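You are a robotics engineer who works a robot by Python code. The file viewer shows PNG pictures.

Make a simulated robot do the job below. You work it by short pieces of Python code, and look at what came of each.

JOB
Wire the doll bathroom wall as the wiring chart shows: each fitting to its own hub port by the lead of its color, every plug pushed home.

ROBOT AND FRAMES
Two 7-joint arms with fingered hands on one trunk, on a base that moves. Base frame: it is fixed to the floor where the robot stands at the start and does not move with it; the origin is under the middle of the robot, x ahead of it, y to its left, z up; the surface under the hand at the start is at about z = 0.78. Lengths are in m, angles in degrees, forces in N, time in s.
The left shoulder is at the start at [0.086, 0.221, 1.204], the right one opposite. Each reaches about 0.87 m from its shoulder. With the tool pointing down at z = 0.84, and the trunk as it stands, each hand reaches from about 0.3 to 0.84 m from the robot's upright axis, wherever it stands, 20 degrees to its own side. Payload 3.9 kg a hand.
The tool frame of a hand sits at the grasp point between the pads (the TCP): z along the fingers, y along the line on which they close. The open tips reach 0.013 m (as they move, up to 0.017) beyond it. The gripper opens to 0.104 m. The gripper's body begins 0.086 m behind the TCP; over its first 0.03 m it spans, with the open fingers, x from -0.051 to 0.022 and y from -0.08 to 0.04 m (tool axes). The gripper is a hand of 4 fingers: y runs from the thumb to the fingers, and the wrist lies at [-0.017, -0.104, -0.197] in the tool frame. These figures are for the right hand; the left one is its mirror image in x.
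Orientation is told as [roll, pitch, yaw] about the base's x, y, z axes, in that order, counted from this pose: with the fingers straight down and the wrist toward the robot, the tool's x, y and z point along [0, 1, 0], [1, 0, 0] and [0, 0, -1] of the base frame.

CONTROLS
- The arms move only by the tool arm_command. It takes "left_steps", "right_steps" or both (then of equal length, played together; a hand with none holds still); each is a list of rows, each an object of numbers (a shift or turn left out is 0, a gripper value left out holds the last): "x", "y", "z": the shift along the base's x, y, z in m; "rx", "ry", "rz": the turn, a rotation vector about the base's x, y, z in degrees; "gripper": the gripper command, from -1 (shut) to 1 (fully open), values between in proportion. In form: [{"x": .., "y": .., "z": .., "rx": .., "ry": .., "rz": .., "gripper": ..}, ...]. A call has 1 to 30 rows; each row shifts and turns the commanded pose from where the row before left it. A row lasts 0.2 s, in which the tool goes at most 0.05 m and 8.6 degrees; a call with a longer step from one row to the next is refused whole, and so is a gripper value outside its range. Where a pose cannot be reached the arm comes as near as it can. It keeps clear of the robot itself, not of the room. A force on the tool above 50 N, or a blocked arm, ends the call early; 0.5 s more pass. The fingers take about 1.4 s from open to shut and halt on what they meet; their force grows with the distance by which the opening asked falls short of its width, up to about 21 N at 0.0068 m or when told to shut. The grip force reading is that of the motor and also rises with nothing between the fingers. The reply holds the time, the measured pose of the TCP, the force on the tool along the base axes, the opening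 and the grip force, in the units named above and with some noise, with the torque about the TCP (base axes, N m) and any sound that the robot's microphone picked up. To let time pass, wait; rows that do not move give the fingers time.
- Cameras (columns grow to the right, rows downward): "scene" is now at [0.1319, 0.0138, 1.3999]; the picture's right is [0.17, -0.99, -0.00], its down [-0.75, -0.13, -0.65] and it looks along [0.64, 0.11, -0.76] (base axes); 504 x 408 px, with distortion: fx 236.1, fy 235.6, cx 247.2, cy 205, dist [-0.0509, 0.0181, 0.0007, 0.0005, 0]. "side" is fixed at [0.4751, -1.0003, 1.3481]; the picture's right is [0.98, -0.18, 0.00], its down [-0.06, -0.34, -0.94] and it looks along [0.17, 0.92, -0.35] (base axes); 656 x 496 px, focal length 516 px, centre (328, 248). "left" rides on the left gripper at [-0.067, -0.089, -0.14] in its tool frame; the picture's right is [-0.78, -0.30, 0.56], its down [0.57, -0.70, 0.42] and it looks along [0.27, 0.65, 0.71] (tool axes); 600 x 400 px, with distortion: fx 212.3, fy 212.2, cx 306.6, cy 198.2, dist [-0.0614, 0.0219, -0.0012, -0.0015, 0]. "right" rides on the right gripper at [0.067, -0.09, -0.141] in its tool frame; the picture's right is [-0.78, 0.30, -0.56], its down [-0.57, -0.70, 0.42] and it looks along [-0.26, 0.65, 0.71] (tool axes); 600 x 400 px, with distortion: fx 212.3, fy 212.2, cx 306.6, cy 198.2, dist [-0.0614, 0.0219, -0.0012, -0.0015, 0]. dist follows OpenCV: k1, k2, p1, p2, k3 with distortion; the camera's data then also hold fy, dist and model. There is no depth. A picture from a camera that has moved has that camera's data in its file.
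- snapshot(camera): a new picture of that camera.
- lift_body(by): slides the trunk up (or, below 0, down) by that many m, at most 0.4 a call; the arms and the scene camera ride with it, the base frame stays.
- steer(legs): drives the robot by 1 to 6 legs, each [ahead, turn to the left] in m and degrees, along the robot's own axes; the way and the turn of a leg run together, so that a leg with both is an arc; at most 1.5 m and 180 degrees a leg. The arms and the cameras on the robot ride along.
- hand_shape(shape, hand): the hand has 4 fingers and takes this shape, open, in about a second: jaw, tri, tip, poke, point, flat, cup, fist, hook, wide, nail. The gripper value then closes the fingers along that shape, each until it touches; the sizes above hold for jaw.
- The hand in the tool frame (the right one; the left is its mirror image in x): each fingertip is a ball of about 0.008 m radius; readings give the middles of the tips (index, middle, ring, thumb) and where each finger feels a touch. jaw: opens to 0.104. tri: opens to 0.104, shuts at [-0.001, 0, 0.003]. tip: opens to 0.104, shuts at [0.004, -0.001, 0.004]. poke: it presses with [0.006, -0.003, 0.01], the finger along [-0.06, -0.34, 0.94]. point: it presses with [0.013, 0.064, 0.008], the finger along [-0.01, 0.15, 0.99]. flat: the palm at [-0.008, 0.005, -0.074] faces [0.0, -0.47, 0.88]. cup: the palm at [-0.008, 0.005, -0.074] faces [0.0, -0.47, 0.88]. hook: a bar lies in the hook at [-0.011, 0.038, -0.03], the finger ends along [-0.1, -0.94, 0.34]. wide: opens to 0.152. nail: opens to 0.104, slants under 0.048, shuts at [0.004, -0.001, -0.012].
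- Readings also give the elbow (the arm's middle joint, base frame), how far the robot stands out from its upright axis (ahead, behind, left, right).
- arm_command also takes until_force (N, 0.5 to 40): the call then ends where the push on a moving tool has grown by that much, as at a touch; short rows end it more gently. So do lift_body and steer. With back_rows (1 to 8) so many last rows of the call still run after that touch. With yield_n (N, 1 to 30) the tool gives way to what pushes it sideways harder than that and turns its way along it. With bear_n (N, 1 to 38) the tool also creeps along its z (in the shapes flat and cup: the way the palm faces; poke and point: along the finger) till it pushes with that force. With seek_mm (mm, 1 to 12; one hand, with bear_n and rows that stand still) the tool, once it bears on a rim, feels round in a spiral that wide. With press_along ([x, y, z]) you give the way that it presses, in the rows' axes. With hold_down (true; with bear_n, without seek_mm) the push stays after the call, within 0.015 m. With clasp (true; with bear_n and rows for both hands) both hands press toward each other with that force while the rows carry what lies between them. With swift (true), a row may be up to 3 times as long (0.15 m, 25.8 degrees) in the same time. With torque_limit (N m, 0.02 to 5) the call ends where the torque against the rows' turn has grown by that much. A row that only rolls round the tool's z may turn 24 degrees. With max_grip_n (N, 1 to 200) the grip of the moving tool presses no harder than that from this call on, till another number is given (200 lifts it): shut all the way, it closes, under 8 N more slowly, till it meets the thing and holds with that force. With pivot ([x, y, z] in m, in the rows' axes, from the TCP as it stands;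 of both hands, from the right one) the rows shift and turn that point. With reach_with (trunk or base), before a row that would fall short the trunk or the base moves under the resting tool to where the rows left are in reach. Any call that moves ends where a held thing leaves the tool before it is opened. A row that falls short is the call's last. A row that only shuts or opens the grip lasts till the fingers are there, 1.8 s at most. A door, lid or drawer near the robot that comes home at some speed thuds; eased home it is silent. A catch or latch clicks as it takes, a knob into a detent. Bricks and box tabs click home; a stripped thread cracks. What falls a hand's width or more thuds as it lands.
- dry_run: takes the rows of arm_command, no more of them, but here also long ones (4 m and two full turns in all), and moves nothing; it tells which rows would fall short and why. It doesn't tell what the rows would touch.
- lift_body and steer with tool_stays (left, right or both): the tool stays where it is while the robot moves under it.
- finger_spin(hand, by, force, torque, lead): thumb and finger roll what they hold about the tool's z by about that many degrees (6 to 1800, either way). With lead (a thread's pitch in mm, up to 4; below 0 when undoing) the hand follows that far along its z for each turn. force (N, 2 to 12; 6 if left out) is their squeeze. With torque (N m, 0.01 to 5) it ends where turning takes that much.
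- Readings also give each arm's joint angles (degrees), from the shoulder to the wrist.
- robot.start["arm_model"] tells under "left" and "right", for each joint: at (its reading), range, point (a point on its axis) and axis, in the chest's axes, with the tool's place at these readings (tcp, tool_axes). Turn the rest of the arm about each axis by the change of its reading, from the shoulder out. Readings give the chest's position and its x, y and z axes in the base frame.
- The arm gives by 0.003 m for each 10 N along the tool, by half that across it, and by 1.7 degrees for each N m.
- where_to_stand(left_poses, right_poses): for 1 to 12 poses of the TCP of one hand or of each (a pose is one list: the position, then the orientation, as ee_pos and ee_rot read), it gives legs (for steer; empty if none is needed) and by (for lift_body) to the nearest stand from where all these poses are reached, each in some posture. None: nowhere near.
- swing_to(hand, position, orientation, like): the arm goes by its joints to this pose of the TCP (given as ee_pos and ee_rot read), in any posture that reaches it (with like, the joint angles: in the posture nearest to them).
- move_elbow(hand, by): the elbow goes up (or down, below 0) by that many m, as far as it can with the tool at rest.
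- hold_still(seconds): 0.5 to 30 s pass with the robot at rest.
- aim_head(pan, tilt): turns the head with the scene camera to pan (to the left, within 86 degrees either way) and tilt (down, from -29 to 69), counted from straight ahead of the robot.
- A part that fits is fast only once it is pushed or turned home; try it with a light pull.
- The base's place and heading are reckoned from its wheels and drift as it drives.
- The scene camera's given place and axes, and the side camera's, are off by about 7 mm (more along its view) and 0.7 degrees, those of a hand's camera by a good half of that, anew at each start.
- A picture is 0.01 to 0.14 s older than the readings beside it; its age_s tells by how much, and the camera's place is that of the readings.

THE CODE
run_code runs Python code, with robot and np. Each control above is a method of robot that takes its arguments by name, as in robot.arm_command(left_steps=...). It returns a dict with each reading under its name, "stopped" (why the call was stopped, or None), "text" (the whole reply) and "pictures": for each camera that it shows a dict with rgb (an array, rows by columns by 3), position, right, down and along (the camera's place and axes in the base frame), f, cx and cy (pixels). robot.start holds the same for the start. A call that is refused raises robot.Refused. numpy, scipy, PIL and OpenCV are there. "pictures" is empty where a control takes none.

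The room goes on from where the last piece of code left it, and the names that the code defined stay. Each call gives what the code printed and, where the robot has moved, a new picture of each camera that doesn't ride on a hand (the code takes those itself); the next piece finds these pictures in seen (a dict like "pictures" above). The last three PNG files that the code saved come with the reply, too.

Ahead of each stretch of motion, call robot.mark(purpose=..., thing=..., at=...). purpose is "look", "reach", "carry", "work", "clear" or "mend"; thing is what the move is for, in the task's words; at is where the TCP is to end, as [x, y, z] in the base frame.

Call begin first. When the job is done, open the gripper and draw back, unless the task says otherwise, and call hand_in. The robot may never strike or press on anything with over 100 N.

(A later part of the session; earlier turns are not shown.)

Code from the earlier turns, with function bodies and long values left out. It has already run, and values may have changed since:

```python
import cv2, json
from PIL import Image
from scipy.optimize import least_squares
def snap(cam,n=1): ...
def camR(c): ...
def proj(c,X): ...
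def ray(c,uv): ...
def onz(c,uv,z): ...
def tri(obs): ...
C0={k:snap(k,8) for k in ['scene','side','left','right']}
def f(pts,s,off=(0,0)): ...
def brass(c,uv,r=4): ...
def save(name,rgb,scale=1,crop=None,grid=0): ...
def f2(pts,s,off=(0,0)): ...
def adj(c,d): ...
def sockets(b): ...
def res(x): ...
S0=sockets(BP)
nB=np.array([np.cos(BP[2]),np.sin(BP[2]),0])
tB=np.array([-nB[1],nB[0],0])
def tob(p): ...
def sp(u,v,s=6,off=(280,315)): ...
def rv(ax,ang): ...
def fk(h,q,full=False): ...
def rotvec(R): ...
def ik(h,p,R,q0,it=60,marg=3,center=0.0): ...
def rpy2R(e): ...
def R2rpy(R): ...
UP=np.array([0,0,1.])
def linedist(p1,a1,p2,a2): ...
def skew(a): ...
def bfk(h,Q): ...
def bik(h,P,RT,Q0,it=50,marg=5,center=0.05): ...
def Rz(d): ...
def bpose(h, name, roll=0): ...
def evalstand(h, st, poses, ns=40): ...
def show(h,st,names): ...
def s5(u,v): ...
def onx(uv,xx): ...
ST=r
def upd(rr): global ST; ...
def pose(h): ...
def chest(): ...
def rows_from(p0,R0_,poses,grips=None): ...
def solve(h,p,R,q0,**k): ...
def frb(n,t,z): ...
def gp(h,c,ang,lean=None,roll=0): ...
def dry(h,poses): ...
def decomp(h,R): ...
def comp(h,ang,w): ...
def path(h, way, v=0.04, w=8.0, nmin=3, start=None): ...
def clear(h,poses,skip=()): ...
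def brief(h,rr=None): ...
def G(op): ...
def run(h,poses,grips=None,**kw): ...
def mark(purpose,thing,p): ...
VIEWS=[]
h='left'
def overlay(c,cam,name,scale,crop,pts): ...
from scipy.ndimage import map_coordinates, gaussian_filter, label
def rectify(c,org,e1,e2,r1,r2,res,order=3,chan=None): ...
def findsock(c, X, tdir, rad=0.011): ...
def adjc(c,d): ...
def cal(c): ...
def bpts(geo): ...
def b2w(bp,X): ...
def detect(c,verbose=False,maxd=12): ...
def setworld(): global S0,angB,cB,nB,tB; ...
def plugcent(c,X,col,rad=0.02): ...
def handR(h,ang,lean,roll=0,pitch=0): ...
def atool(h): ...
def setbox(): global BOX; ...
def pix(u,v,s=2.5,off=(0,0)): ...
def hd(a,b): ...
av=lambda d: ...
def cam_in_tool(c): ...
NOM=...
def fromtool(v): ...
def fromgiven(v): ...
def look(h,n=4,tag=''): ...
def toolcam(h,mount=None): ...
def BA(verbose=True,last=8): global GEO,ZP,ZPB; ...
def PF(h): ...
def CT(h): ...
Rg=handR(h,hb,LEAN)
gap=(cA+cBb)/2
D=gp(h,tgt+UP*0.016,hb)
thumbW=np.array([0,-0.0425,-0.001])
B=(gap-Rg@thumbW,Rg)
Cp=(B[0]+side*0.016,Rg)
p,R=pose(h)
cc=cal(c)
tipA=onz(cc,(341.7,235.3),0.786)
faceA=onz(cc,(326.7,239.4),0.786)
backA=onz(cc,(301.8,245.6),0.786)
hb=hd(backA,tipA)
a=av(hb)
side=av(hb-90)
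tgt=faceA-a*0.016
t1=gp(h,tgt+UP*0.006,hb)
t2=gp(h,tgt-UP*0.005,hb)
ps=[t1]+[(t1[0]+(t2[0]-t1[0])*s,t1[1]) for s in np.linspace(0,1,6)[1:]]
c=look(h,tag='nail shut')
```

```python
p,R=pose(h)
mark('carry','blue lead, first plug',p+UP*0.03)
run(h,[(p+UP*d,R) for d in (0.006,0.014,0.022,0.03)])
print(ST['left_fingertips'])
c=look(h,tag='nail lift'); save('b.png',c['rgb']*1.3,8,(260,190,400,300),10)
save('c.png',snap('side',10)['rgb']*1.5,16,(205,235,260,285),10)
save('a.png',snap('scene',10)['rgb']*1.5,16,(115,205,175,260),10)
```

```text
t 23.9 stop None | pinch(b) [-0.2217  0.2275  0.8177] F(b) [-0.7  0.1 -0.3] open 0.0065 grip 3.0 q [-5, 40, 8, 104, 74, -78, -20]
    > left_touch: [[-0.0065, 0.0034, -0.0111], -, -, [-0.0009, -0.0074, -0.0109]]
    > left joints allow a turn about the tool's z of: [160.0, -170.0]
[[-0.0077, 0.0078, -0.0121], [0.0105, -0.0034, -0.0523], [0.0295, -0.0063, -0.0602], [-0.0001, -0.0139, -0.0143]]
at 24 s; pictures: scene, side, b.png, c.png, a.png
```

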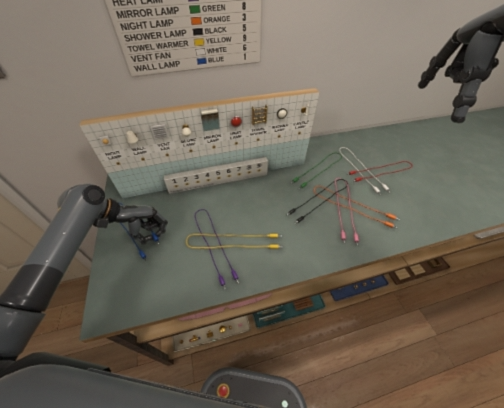

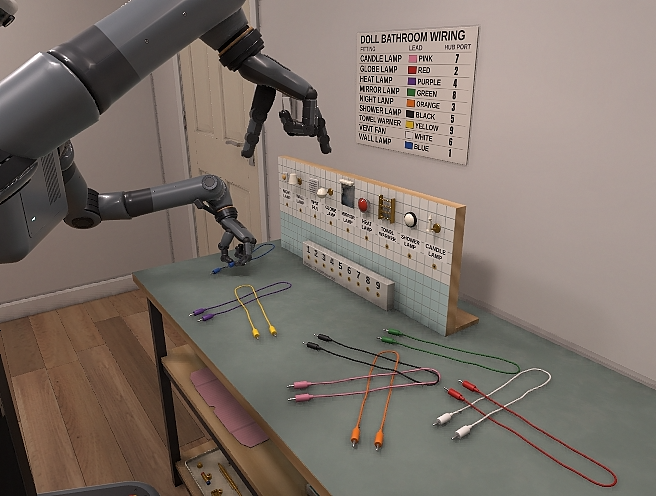

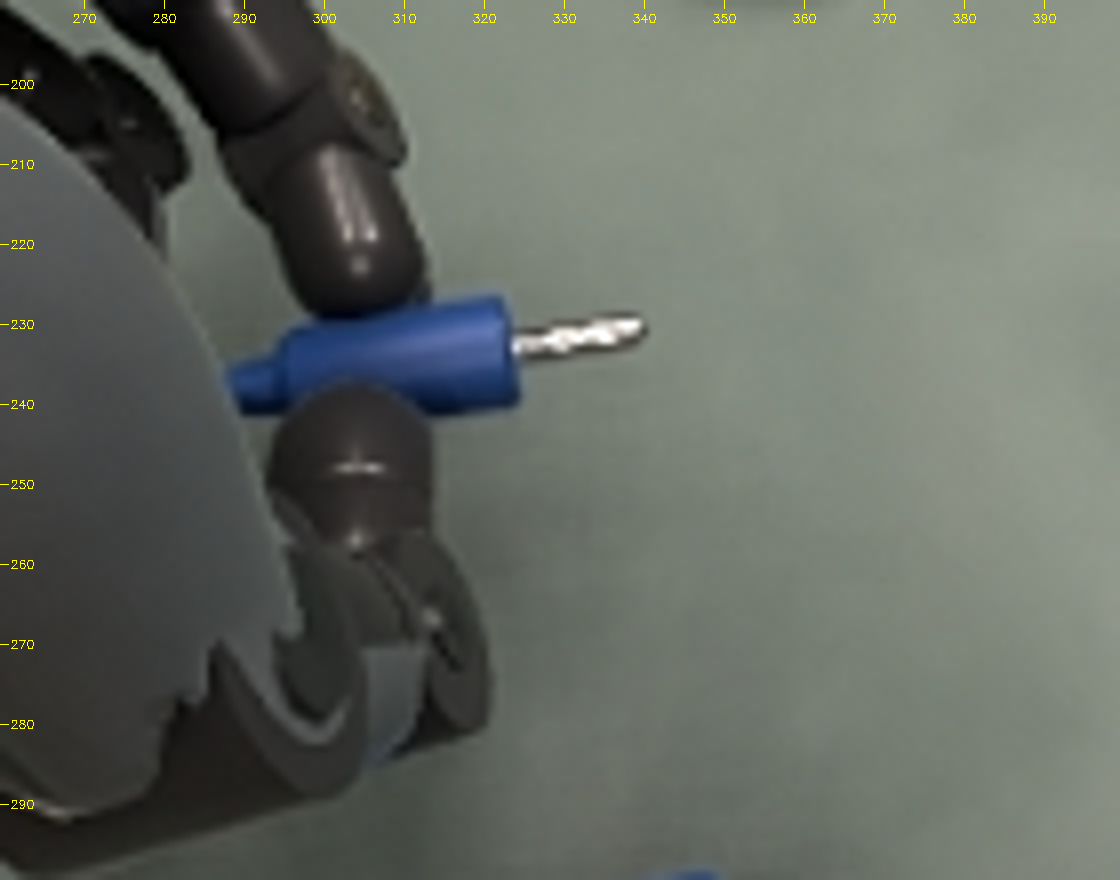

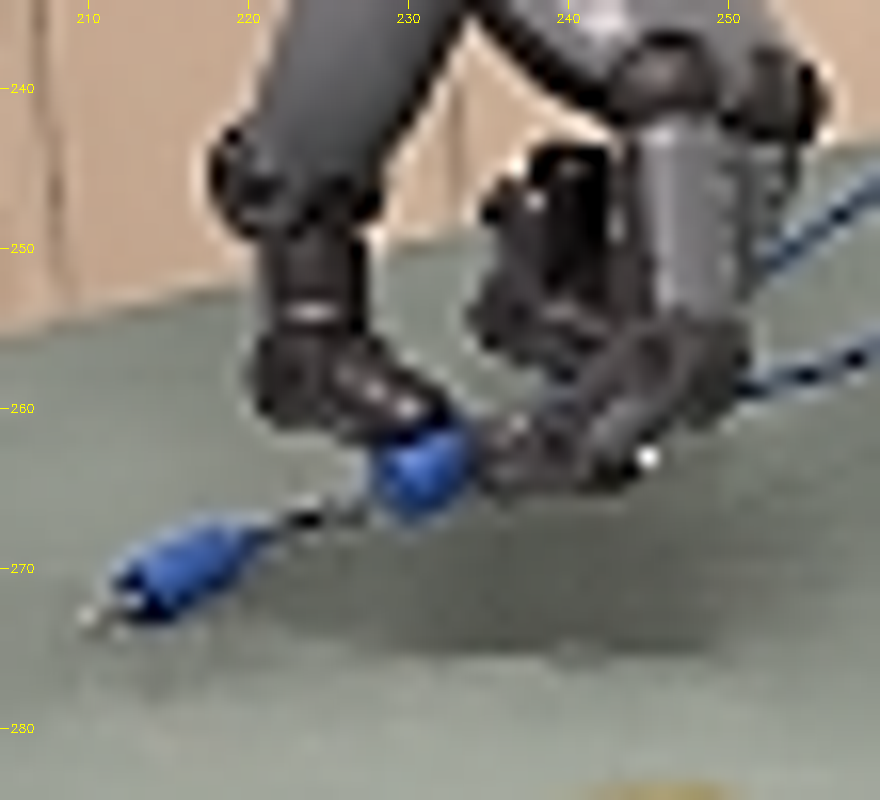

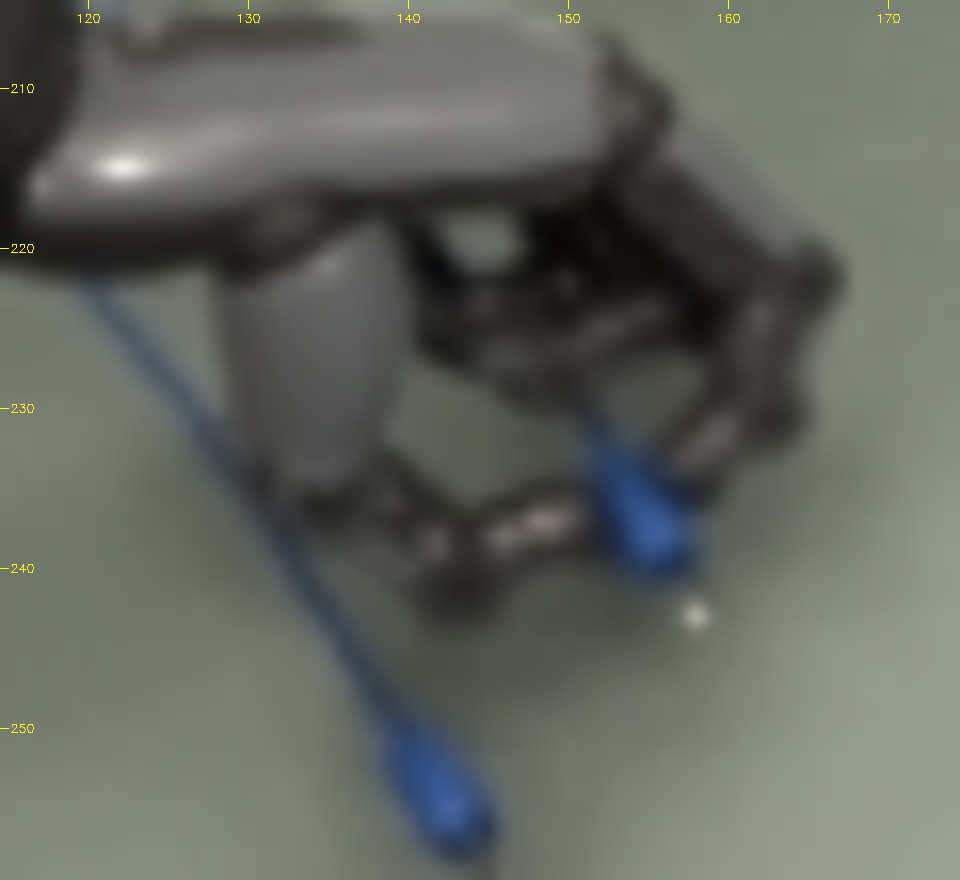

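```python
upd(robot.arm_command(left_steps=[dict(gripper=-1),{},{}],max_grip_n=15)); brief(h); print(ST['left_fingertips'])
c=look(h,tag='nail lift15'); save('b.png',c['rgb']*1.3,8,(260,190,400,300),10)
sd1=snap('side',10); sc1=snap('scene',10)
save('c.png',sd1['rgb']*1.5,16,(205,235,260,285),10)
save('a.png',sc1['rgb']*1.5,16,(115,205,175,260),10)
```

```text
t 24.8 stop None | pinch(b) [-0.2213  0.2273  0.8175] F(b) [ 0.4 -0.2 -0.1] open 0.0054 grip 6.7 q [-5, 40, 8, 104, 74, -78, -20]
    > left_mean force: [0.07, 0.01, -0.14]
    > left_touch: [[-0.0044, 0.0022, -0.0104], -, -, [-0.0018, -0.0085, -0.0108]]
    > right_mean force: [-0.14, 0.01, 0.17]
    > left joints allow a turn about the tool's z of: [160.0, -170.0]
[[-0.0077, 0.0078, -0.0121], [0.0106, -0.0022, -0.0569], [0.0305, -0.0035, -0.0645], [-0.0003, -0.0143, -0.0133]]
at 25 s; pictures: scene, side, b.png, c.png, a.png
```

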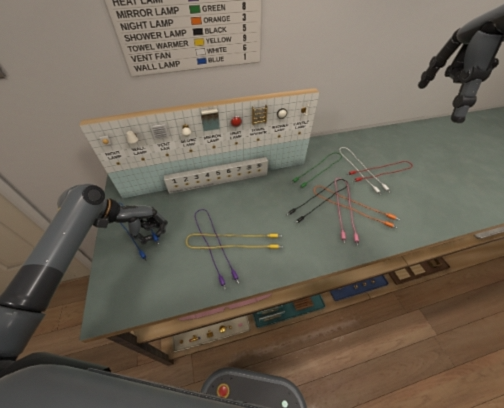

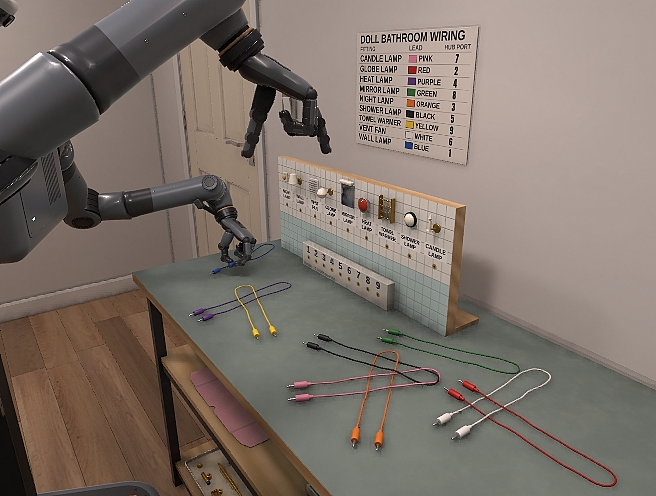

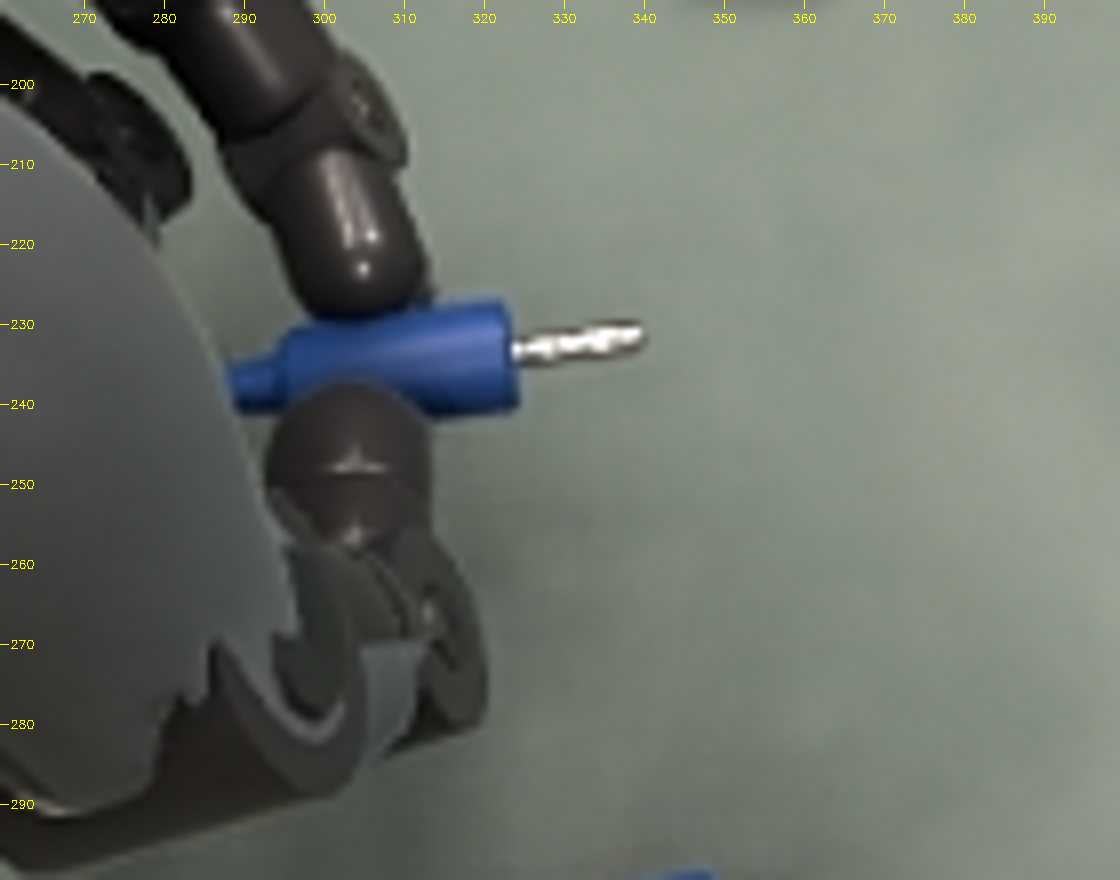

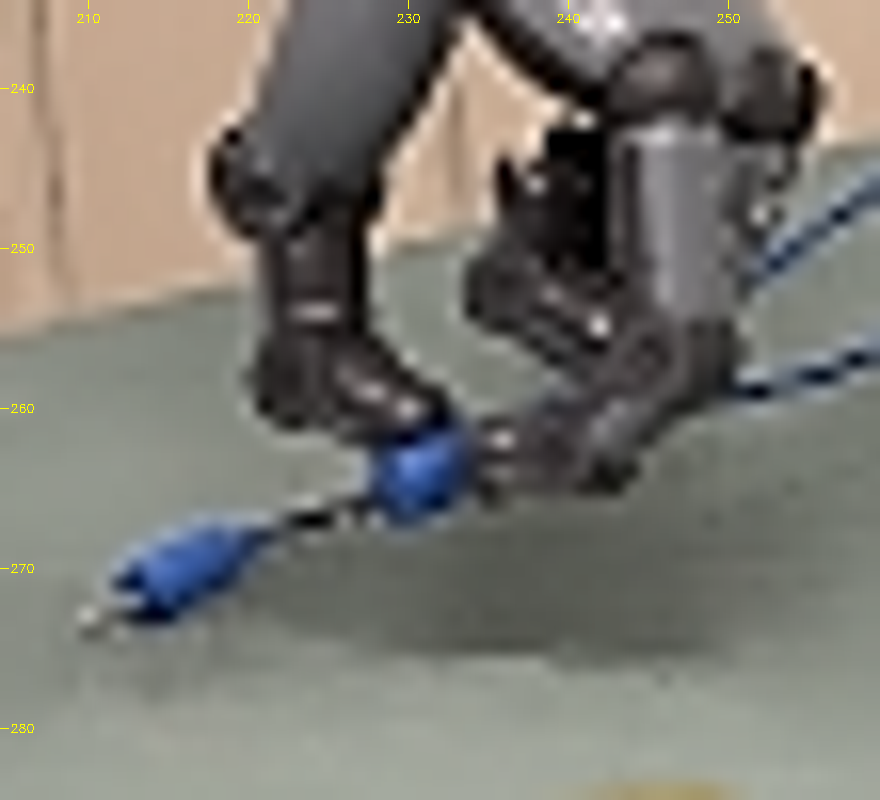

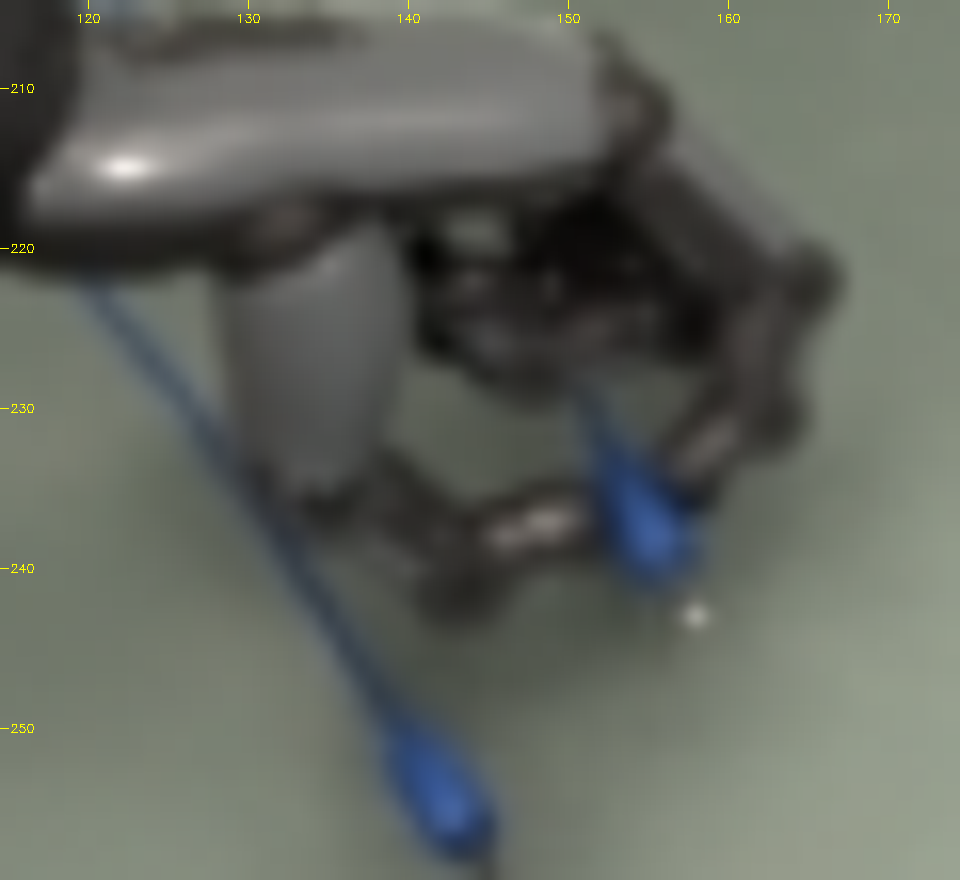

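```python
c=VIEWS[-1]; cc=cal(c); p,R=pose(h)
zpl=(p+R@CT(h))[2]-0.0033
for dz in (0,0.002):
    T=onz(cc,(340.0,231.0),zpl+dz); Fc=onz(cc,(323.7,233.5),zpl+dz); Bk=onz(cc,(295,236.8),zpl+dz)
    print(dz,hd(Bk,T),np.linalg.norm(T-Fc),np.linalg.norm(Fc-Bk),(R.T@(T-p)).round(4),(R.T@(Fc-p)).round(4),(R.T@(Bk-p)).round(4))
T=onz(cc,(340.0,231.0),zpl); Fc=onz(cc,(323.7,233.5),zpl); Bk=onz(cc,(295,236.8),zpl)
cn=cal([v for v in VIEWS if v['tag']=='narrow'][0])
TB=onz(cn,(369.7,305),0.786); FB=onz(cn,(352,308.7),0.786); BB=onz(cn,(321,315.2),0.786); print(hd(BB,TB),np.linalg.norm(TB-FB),np.linalg.norm(FB-BB))
pts=[('T',T),('F',Fc),('B',Bk),('T',TB),('F',FB),('B',BB)]
overlay(sd1,cal(C0['side']),'a.png',24,(205,252,245,280),pts)
overlay(sc1,cal(C0['scene']),'b.png',24,(132,225,168,264),pts)
```

```text
0 -135.96753038524216 0.013526970810005342 0.02437079384671954 [-0.0291 -0.0104  0.0022] [-0.0171 -0.007  -0.0031] [ 0.0043  0.     -0.0125]
0.002 -135.96753038524207 0.013355164181860668 0.024061259363735578 [-0.0296 -0.0116  0.0003] [-0.0177 -0.0082 -0.0049] [ 0.0033 -0.0012 -0.0142]
-129.18037999141825 0.013221371289881363 0.023448374031805795
at 25 s; pictures: a.png, b.png
```

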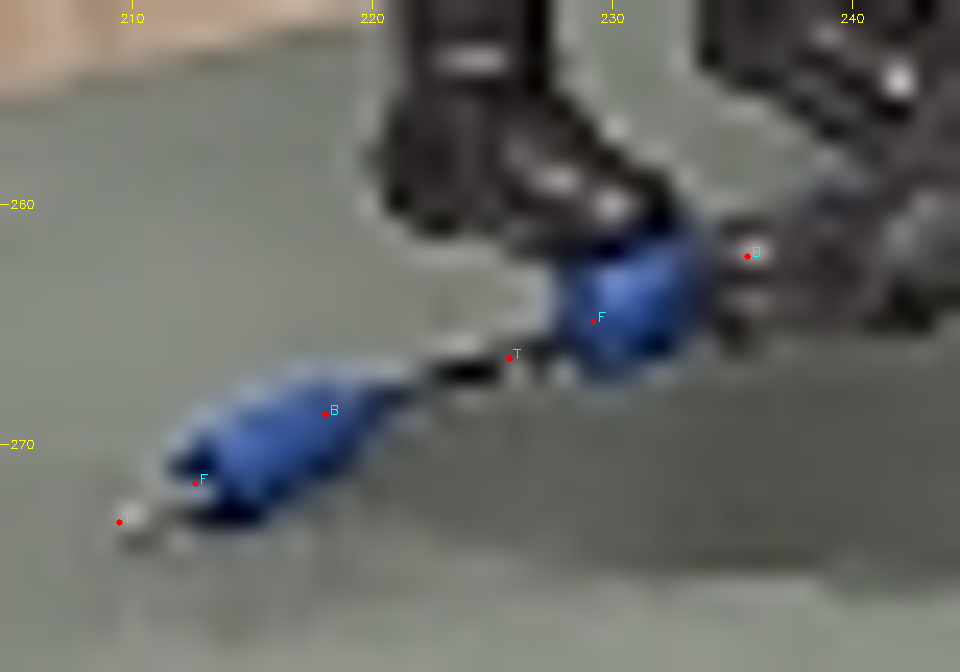

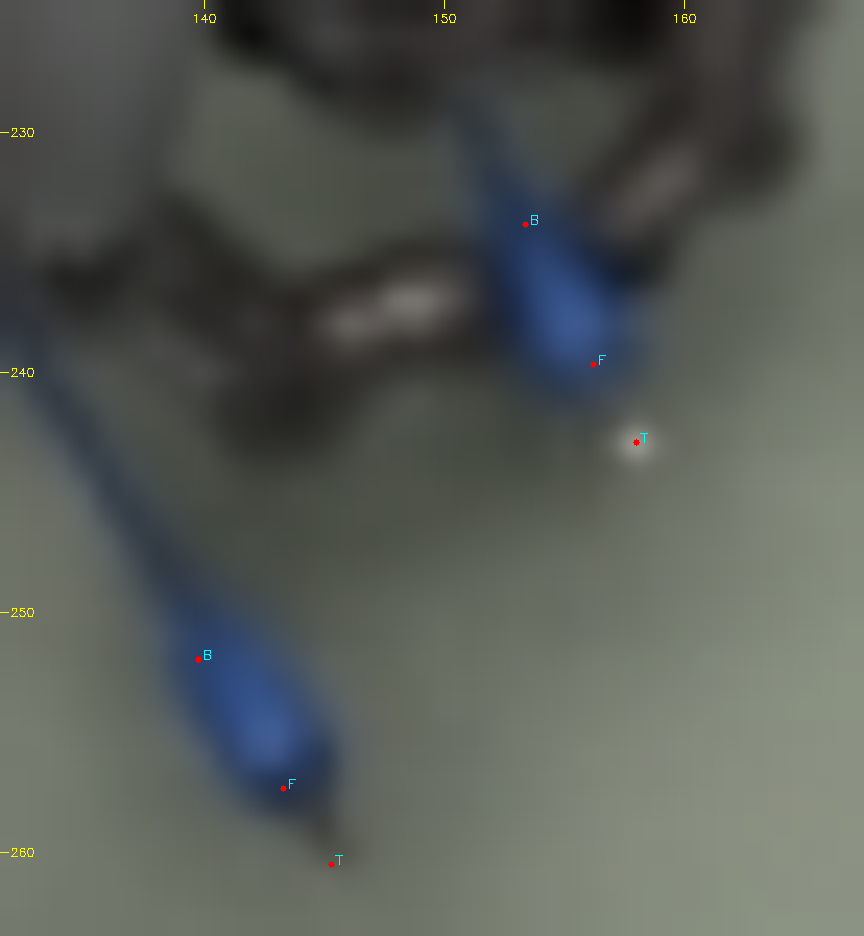

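```python
from scipy.optimize import minimize
PLEN,PRAD,PIN,PINR=0.024,0.0059,0.0133,0.0017
def outline(cc,F,a,held):
    r=F-cc['position']; r/=np.linalg.norm(r); w=np.cross(a,r); sn=np.linalg.norm(w); w/=sn; k=abs(a@r)/sn
    P=[];N=[];Wt=[]
    for sg in (1,-1):
        for s in np.arange(0.001,(0.0065 if held else 0.0225),0.001): P.append(F-a*s+w*sg*PRAD); N.append(w); Wt.append(1)
        for s in np.arange(0.003,0.0105,0.001): P.append(F+a*s+w*sg*PINR); N.append(w); Wt.append(0.6)
        for y in (0.0028,0.0035,0.0042,0.005):
            e=k*np.sqrt(PRAD**2-y*y); P.append(F+a*e+w*sg*y); N.append(a); Wt.append(1.5)
        if not held:
            for y in (0.0042,0.005): e=k*np.sqrt(PRAD**2-y*y); P.append(F-a*(PLEN+e)+w*sg*y); N.append(a); Wt.append(1.2)
    P.append(F+a*PIN); N.append(a); Wt.append(1)
    return np.array(P),np.array(N),np.array(Wt)
def fitplug(cc,F,a,up,held,ra=0.005,rl=0.005,ry=12):
    img=np.sqrt(np.clip(np.asarray(cc['rgb'],np.float32),0,255))*16
    u0,v0=proj(cc,F)[0]; x0,y0=max(int(u0)-70,0),max(int(v0)-70,0); sub=cv2.resize(img[y0:y0+140,x0:x0+140],None,fx=4,fy=4,interpolation=cv2.INTER_CUBIC)
    l=np.cross(up,a); l/=np.linalg.norm(l); dpx=0.7*((F-cc['position'])@cc['along'])/cc['f']
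    def hyp(x): a2=rv(up,np.radians(x[2]))@a; return F+a*x[0]*1e-3+l*x[1]*1e-3,a2
    def smp(P):
        uv=(proj(cc,P)-[x0,y0]+0.5)*4-0.5
        return np.stack([map_coordinates(sub[...,i],[uv[:,1],uv[:,0]],order=1,mode='nearest') for i in range(3)],1)
    def score(x,off=None):
        P,N,Wt=outline(cc,*hyp(x),held)
        if off is None: off=np.zeros((1,3))
        PP=(P[None]+off[:,None]); d=smp((PP+N*dpx).reshape(-1,3))-smp((PP-N*dpx).reshape(-1,3))
        g=np.sqrt(np.linalg.norm(d,axis=1)+5).reshape(len(off),-1); return (g*Wt).sum(1)/Wt.sum()
    A_,L_=np.meshgrid(np.arange(-ra,ra+1e-6,0.0006),np.arange(-rl,rl+1e-6,0.0005)); off=A_.reshape(-1,1)*a+L_.reshape(-1,1)*l
    best=(0,None)
    for yw in np.arange(-ry,ry+.1,3):
        s=score([0,0,yw],off); i=s.argmax()
        if s[i]>best[0]: best=(s[i],[A_.ravel()[i]*1e3,L_.ravel()[i]*1e3,yw])
    x=np.array(best[1]); o=minimize(lambda x:-score(x)[0],x,method='Nelder-Mead',options=dict(initial_simplex=x+np.vstack([np.zeros(3),np.diag([0.4,0.4,2])]),xatol=0.02,fatol=1e-3))
    return (*hyp(o.x),-o.fun,o.x)
def draw(cc,name,plugs=(),marks=(),ctr=None,half=(50,38),scale=7,gain=1.3):
    u,v=ctr if ctr is not None else proj(cc,plugs[0][0])[0]
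    crop=(int(u)-half[0],int(v)-half[1],int(u)+half[0],int(v)+half[1]); a=save(None,cc['rgb']*gain,scale,crop,10)
    def px(X): return [(int(round((q[0]-crop[0]+.5)*scale)),int(round((q[1]-crop[1]+.5)*scale))) for q in proj(cc,X)]
    for F,ax,held in plugs:
        for q in px(outline(cc,F,ax,held)[0]): cv2.circle(a,q,1,(255,255,0),-1)
    for X in marks:
        for q in px(X): cv2.circle(a,q,1,(0,255,255),-1)
    if name: Image.fromarray(a).save(name)
    return a
F_,a_,s_,x_=fitplug(cc,Fc,av(-136),UP,True); print(s_,x_.round(2),hd(0*a_,a_))
HELD={'F':R.T@(F_-p),'a':R.T@a_,'u':R.T@UP}; print({k:v.round(4) for k,v in HELD.items()})
i1=draw(cc,None,[(F_,a_,True)])
F2,a2,s_,x_=fitplug(cn,FB,av(-129),UP,False); print(s_,x_.round(2),hd(0*a2,a2))
Image.fromarray(np.hstack([i1,draw(cn,None,[(F2,a2,False)])])).save('a.png')
def inspose(h,X,gap,roll,back=0,held=None):
    # tool pose with the plug face `gap` before socket X; back = tilt (deg) that takes the camera away from the board, about the pin's tip/mouth
    hd_=held or HELD; s=1 if h=='right' else -1
    a,u=hd_['a'],hd_['u']; Mh=np.array([a,np.cross(u,a),u]).T
    R=rv(nB,np.radians(s*roll))@np.array([nB,tB,UP]).T@Mh.T
    cv_=R@(NOM[h][0]-hd_['F']); ax=np.cross(nB,cv_); ax/=np.linalg.norm(ax); R=rv(ax,np.radians(back))@R
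    d=min(gap,PIN); piv=hd_['F']+a*d
    return X-nB*(gap-d)-R@piv,R
for roll in (0,-10):
  for gap,back in ((0.013,2),(0.006,4),(0,7)):
    tg=inspose(h,S0['H1'],gap,roll,back); print(roll,gap,clear(h,[tg]))
tg=inspose(h,S0['H1'],0,-5,7)
print(dry(h,[gp(h,frb(-0.19,0.19,0.86),-50),inspose(h,S0['H1'],0.05,-5,2),tg]))
q,e=solve(h,*tg,[34,2,14,73,-49,-89,114]); print(q.round(),e)
```

```text
8.994232730369346 [-0.33 -0.39 -1.36] -137.35553100831714
{'F': array([-0.0167, -0.0073, -0.0032]), 'a': array([-0.8729, -0.2995,  0.3851]), 'u': array([-0.3869, -0.0558, -0.9204])}
6.333660770865048 [-0.04  0.01  1.22] -127.78471299280264
0 0.013 {'table': (0.024, 'rPIP'), 'board': (0.012, 'cam2'), 'hub': (0.015, 'tIP'), 'fit3': (0.013, 'cam2'), 'fit4': (0.037, 'cam2')}
0 0.006 {'table': (0.022, 'rPIP'), 'board': (0.011, 'cam2'), 'hub': (0.009, 'tIP'), 'fit3': (0.013, 'cam2'), 'fit4': (0.036, 'cam2')}
0 0 {'table': (0.019, 'rPIP'), 'board': (0.015, 'cam'), 'hub': (0.004, 'tIP'), 'fit3': (0.013, 'cam2'), 'fit4': (0.037, 'cam2')}
-10 0.013 {'table': (0.023, 'thb'), 'board': (0.012, 'cam2'), 'hub': (0.015, 'tIP'), 'fit3': (0.034, 'cam2'), 'fit4': (0.024, 'cam2')}
-10 0.006 {'table': (0.022, 'thb'), 'board': (0.011, 'cam2'), 'hub': (0.009, 'tIP'), 'fit3': (0.033, 'cam2'), 'fit4': (0.024, 'cam2')}
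-10 0 {'table': (0.022, 'thb'), 'board': (0.015, 'cam'), 'hub': (0.004, 'tIP'), 'fit3': (0.033, 'cam2'), 'fit4': (0.024, 'cam2')}
every row is in reach
left fingertips at the last pose, as now bent (base frame): [[0.65, 0.365, 0.814], [0.625, 0.333, 0.844], [0.611, 0.319, 0.84], [0.658, 0.343, 0.811]]
[ 44.  -5.  21.  40. -59. -88. 145.] 1.6992792130660707e-16
at 25 s; pictures: scene, side, a.png
```

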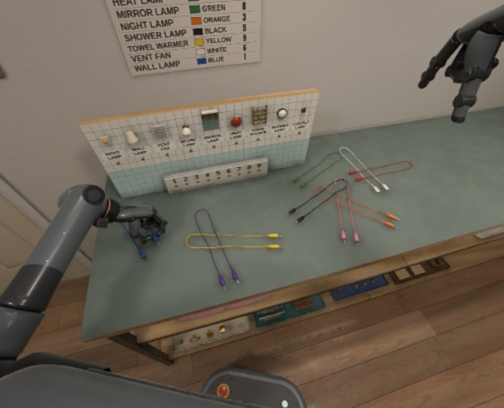

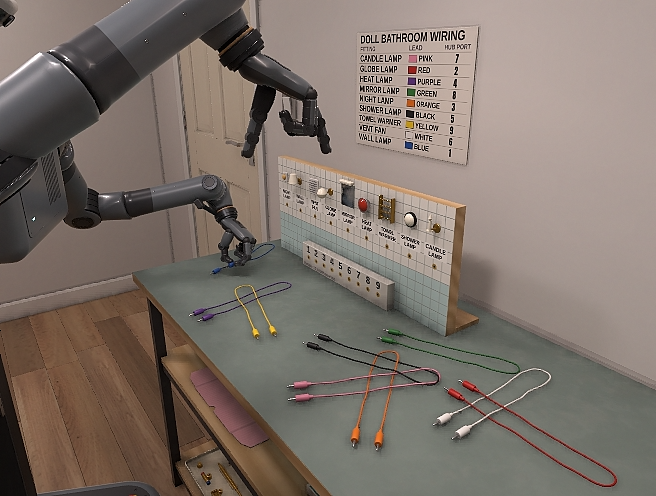

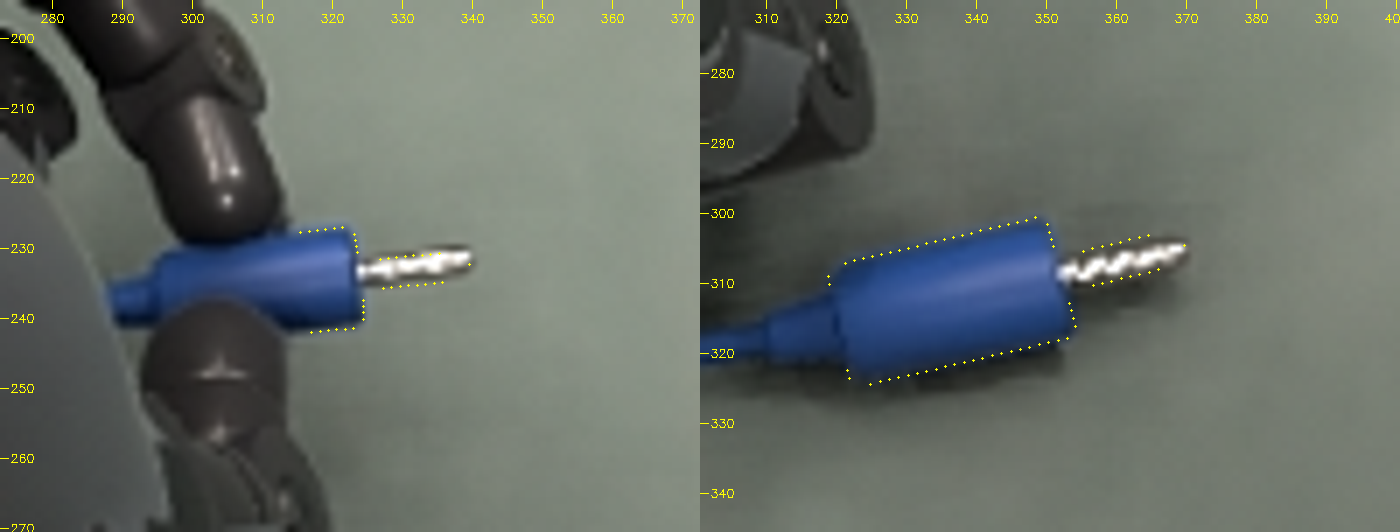

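```python
PINR=0.0019
def outline(cc,F,a,held):
    r=F-cc['position']; r/=np.linalg.norm(r); w=np.cross(a,r); sn=np.linalg.norm(w); w/=sn; k=abs(a@r)/sn
    P=[];N=[];Wt=[]
    for sg in (1,-1):
        for s in np.arange(0.001,(0.0075 if held else 0.0225),0.001): P.append(F-a*s+w*sg*PRAD); N.append(w); Wt.append(1)
        for s in np.arange(0.003,0.0105,0.001): P.append(F+a*s+w*sg*PINR); N.append(w); Wt.append(0.35)
        for y in (0.0028,0.0035,0.0042,0.005):
            e=k*np.sqrt(PRAD**2-y*y); P.append(F+a*e+w*sg*y); N.append(a); Wt.append(1.5)
        for s in np.arange(0.0252,0.0285,0.001): P.append(F-a*s+w*sg*(0.0031-(s-0.024)*0.1)); N.append(w); Wt.append(1)
        if not held:
            for y in (0.0042,0.005): e=k*np.sqrt(PRAD**2-y*y); P.append(F-a*(PLEN+e)+w*sg*y); N.append(a); Wt.append(1.2)
    P.append(F+a*PIN); N.append(a); Wt.append(1)
    return np.array(P),np.array(N),np.array(Wt)
def refit_held(c,ra=0.003,rl=0.003,ry=9):
    cc=cal(c); p,R=c['tool']
    F_,a_,s_,x_=fitplug(cc,p+R@HELD['F'],R@HELD['a'],R@HELD['u'],True,ra,rl,ry)
    HELD['F']=R.T@(F_-p); HELD['a']=R.T@a_; print('held fit',round(s_,1),x_.round(2),'F',HELD['F'].round(4),'a',HELD['a'].round(3)); return F_,a_
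F_,a_=refit_held(c)
SKEW=17
tg=inspose(h,S0['H1'],0.05,-5,2)
ps=path(h,[gp(h,frb(-0.2,0.2,0.85),-70),tg]); print(len(ps),clear(h,ps))
mark('carry','blue plug to hub port 1',inspose(h,S0['H1'],0,-5,7)[0])
run(h,ps); print(ST['left_fingertips'],(pose(h)[0]-tg[0]).round(4))
c=look(h,tag='H1 pre'); save('a.png',c['rgb'],2,grid=50)
F_,a_=refit_held(c); detect(c,True)
def ring(X,r=0.0063): return np.array([X+r*(np.cos(t)*tB+np.sin(t)*UP) for t in np.linspace(0,2*np.pi,16,endpoint=False)])
draw(cal(c),'b.png',[(F_,a_,True)],[ring(S0['H1'])],ctr=(335,232),half=(70,45),scale=7)
```

```text
held fit 8.6 [0.   0.01 0.8 ] F [-0.0167 -0.0073 -0.0032] a [-0.877 -0.286  0.386]
22 {'table': (0.024, 'thb'), 'fit3': (0.027, 'cam2')}
t 29.6 stop None | pinch(b) [-0.0906  0.1544  0.814 ] F(b) [-0.6 -0.3 -0.5] open 0.0037 grip 6.4 q [32, 4, -9, 58, -31, -106, 148]
    > left_touch: [[-0.0062, 0.0036, -0.0084], -, -, [-0.0036, -0.008, -0.0082]]
    > left joints allow a turn about the tool's z of: [190.0, -40.0]
[[-0.008, 0.0079, -0.0106], [0.0106, -0.0022, -0.0569], [0.0305, -0.0035, -0.0645], [-0.0015, -0.0131, -0.0126]] [-0.0006 -0.0006  0.0003]
held fit 6.6 [0.64 0.06 2.71] F [-0.0173 -0.0074 -0.003 ] a [-0.889 -0.241  0.388]
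H1 [ 0.64 -1.44] 5.98 6.54 True
F1 [ 0.94 -3.18] 6.26 7.69 False
H2 [ 1.12 -1.36] 6.02 6.57 True
F2 [ 3.35 -5.3 ] 6.16 6.41 True
H3 [ 1.73 -1.4 ] 6.0 6.35 True
at 30 s; pictures: scene, side, a.png, b.png
```

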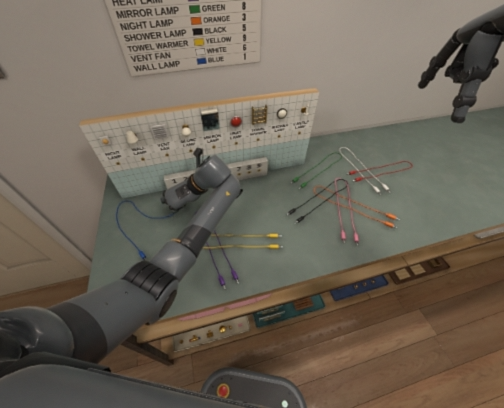

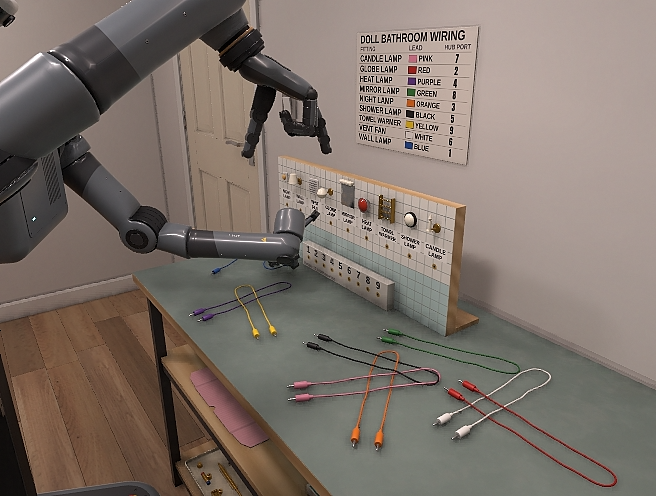

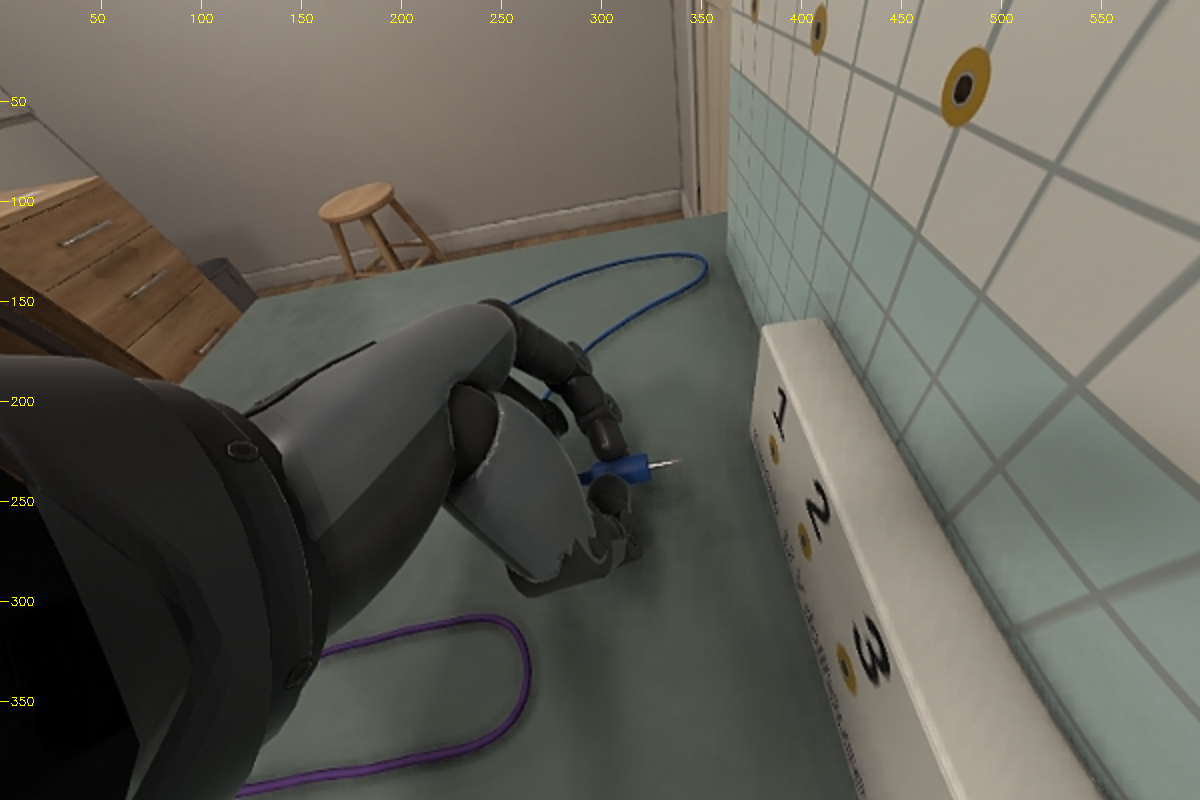

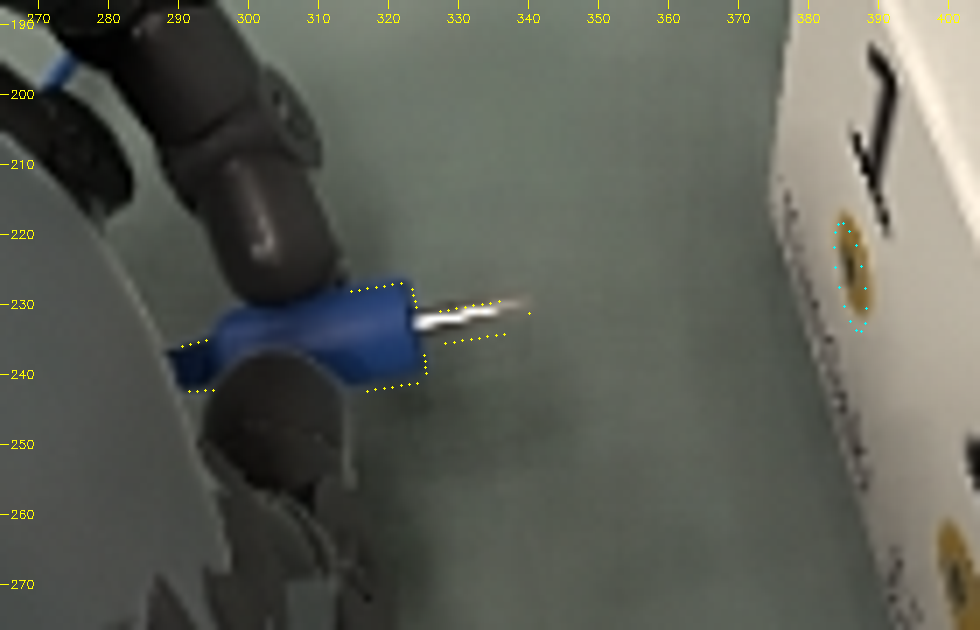

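```python
PS=np.array([0.0008]*3+[np.radians(0.08)]*3)
detect(VIEWS[[v['tag'] for v in VIEWS].index('wide')])
BA()
def localize(c,verbose=True,ps=None):
    cc=cal(c); ns=[n for n in c['obs'] if n in S0]; X=np.array([S0[n] for n in ns]); uv=np.array([c['obs'][n][0] for n in ns])
    ps=PS*1.5 if ps is None else ps
    sg=np.hypot(0.15,0.0001*cc['f']/((X-cc['position'])@cc['along']))[:,None]
    o=least_squares(lambda d:np.r_[d,((proj(adjc(cc,d*ps),X)-uv)/sg).ravel()],np.zeros(6),loss='soft_l1',f_scale=2)
    c2=adjc(cc,o.x*ps)
    if verbose: print('loc',ns,'shift(b)',((c2['position']-cc['position'])@np.array([nB,tB,UP]).T*1e3).round(2),'res',np.abs(proj(c2,X)-uv).max().round(2))
    # map from the true world to the reading's world
    Rm=camR(cc)@camR(c2).T
    return (lambda Y: cc['position']+Rm@(Y-c2['position'])),c2
m_,c2=localize(c); print((m_(S0['H1'])-S0['H1']).round(4))
for v in VIEWS:
    if v.get('obs'): localize(v)
```

```text
scene [2.72 5.05 3.84] [-0.01 -0.23  0.43] sd [1.97 2.37 1.86]
side [-0.07 -1.05 -8.53] [-0.04 -0.03  0.29] sd [2.92 1.62 3.34]
left [ -0.98   2.72 -10.37] [ 0.71 -0.05 -0.02] sd [0.49 0.5  0.83]
right [ 1.98  2.93 -0.38] [ 0.19  0.09 -0.37] sd [1.8  1.97 1.62]
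geo [929.2, 76.11, 23.73, -0.15, 811.14, 38.12] zp 785.98 sd [0.63 0.17 0.14 0.15 0.57 0.09 0.46]
board [0.7548 0.232 ] 24.698 [0.7  0.69 2.13]
('left', 27, 0.36, 0.7, [0.0, 0.6, -0.2])
('right', 26, 0.27, 0.66, [-0.1, -0.2, 0.0])
('bA pre', 24, 0.46, 0.51, [-0.6, 1.2, 0.3])
('bA pre2', 25, 0.46, 0.49, [-0.4, -0.7, 0.4])
('bA down', 9, 0.73, 0.29, [1.0, 0.1, 0.6])
('nail', 11, 1.02, 0.26, [0.0, -1.1, 1.0])
('wide', 11, 1.11, 0.66, [0.3, 0.6, -0.8])
('H1 pre', 4, 1.54, 0.78, [-0.1, -0.2, -1.2])
loc ['H1', 'H2', 'F2', 'H3'] shift(b) [-0.22 -0.13 -1.15] res 0.18
[-0.      0.0002  0.0011]
loc ['F1', 'F2', 'F3', 'H4', 'F4', 'H5', 'H6', 'F6', 'H7', 'F7', 'H8'] shift(b) [-0.1   1.33  0.23] res 0.07
loc ['H1', 'F1', 'H2', 'F2', 'H3', 'H4', 'H5', 'H6', 'H7', 'H8', 'H9'] shift(b) [-0.57 -0.4   0.33] res 0.09
loc ['H1', 'H2', 'H3', 'H4', 'H5', 'H6', 'H7', 'H8', 'H9'] shift(b) [ 0.97 -0.38  0.55] res 0.08
loc ['H1', 'F1', 'H2', 'F2', 'H3', 'H4', 'H5', 'H6', 'H7', 'H8', 'H9'] shift(b) [-0.4  -1.04  0.96] res 0.09
loc ['H2', 'F2', 'H3', 'F3', 'H4', 'F4', 'H5', 'H6', 'H7', 'H8', 'H9'] shift(b) [ 0.17  0.08 -0.44] res 0.17
loc ['H1', 'H2', 'F2', 'H3'] shift(b) [-0.22 -0.13 -1.15] res 0.18
at 30 s; pictures: none, as the robot has not moved
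```

```python
def shift_ray(h,d):
    o=toolcam(h)['position']; r_=HELD['F']-o; r_/=np.linalg.norm(r_); HELD['F']=HELD['F']+r_*d
shift_ray(h,0.001)
HELD['a']=np.array([-0.885,-0.258,0.388]); HELD['a']/=np.linalg.norm(HELD['a'])
Xs=m_(S0['H1'])
tg=inspose(h,Xs,0.0165,-5,2)
mark('work','blue plug into hub port 1',inspose(h,Xs,0,-5,7)[0])
ps=path(h,[tg],v=0.015,w=3); run(h,ps); print(ST['left_fingertips'],(pose(h)[0]-tg[0]).round(4))
c=look(h,tag='H1 near'); F_,a_=refit_held(c); detect(c,True)
m_,c2=localize(c) if len(c['obs'])>1 else (m_,None)
Xs=m_(S0['H1']); print('tip - socket (b, mm)',((F_+a_*PIN-Xs)@np.array([nB,tB,UP]).T*1e3).round(2))
draw(cal(c),'b.png',[(F_,a_,True)],[ring(Xs)],ctr=(330,232),half=(50,35),scale=10,gain=1.6)
save('a.png',c['rgb'],2,grid=50)
```

```text
t 30.7 stop None | pinch(b) [-0.0577  0.1557  0.8152] F(b) [-1.1 -1.2 -0.2] open 0.0037 grip 6.4 q [39, 6, -8, 48, -28, -101, 147]
    > left_touch: [[-0.0059, 0.003, -0.0085], -, -, [-0.0027, -0.0079, -0.0078]]
    > left joints allow a turn about the tool's z of: [180.0, -30.0]
[[-0.008, 0.0079, -0.0106], [0.0106, -0.0022, -0.0569], [0.0305, -0.0035, -0.0645], [-0.0015, -0.0131, -0.0126]] [-0.0012  0.0006 -0.0005]
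held fit 6.4 [-0.79  1.77  5.65] F [-0.0167 -0.005  -0.0024] a [-0.906 -0.162  0.391]
F0 [-0.31  0.47] 6.06 9.31 False
F1 [-0.42 -0.02] 6.06 9.24 False
F2 [-0.66 -0.55] 6.34 7.23 False
tip - socket (b, mm) [-4.88  4.13 -0.3 ]
at 31 s; pictures: scene, side, b.png, a.png
```

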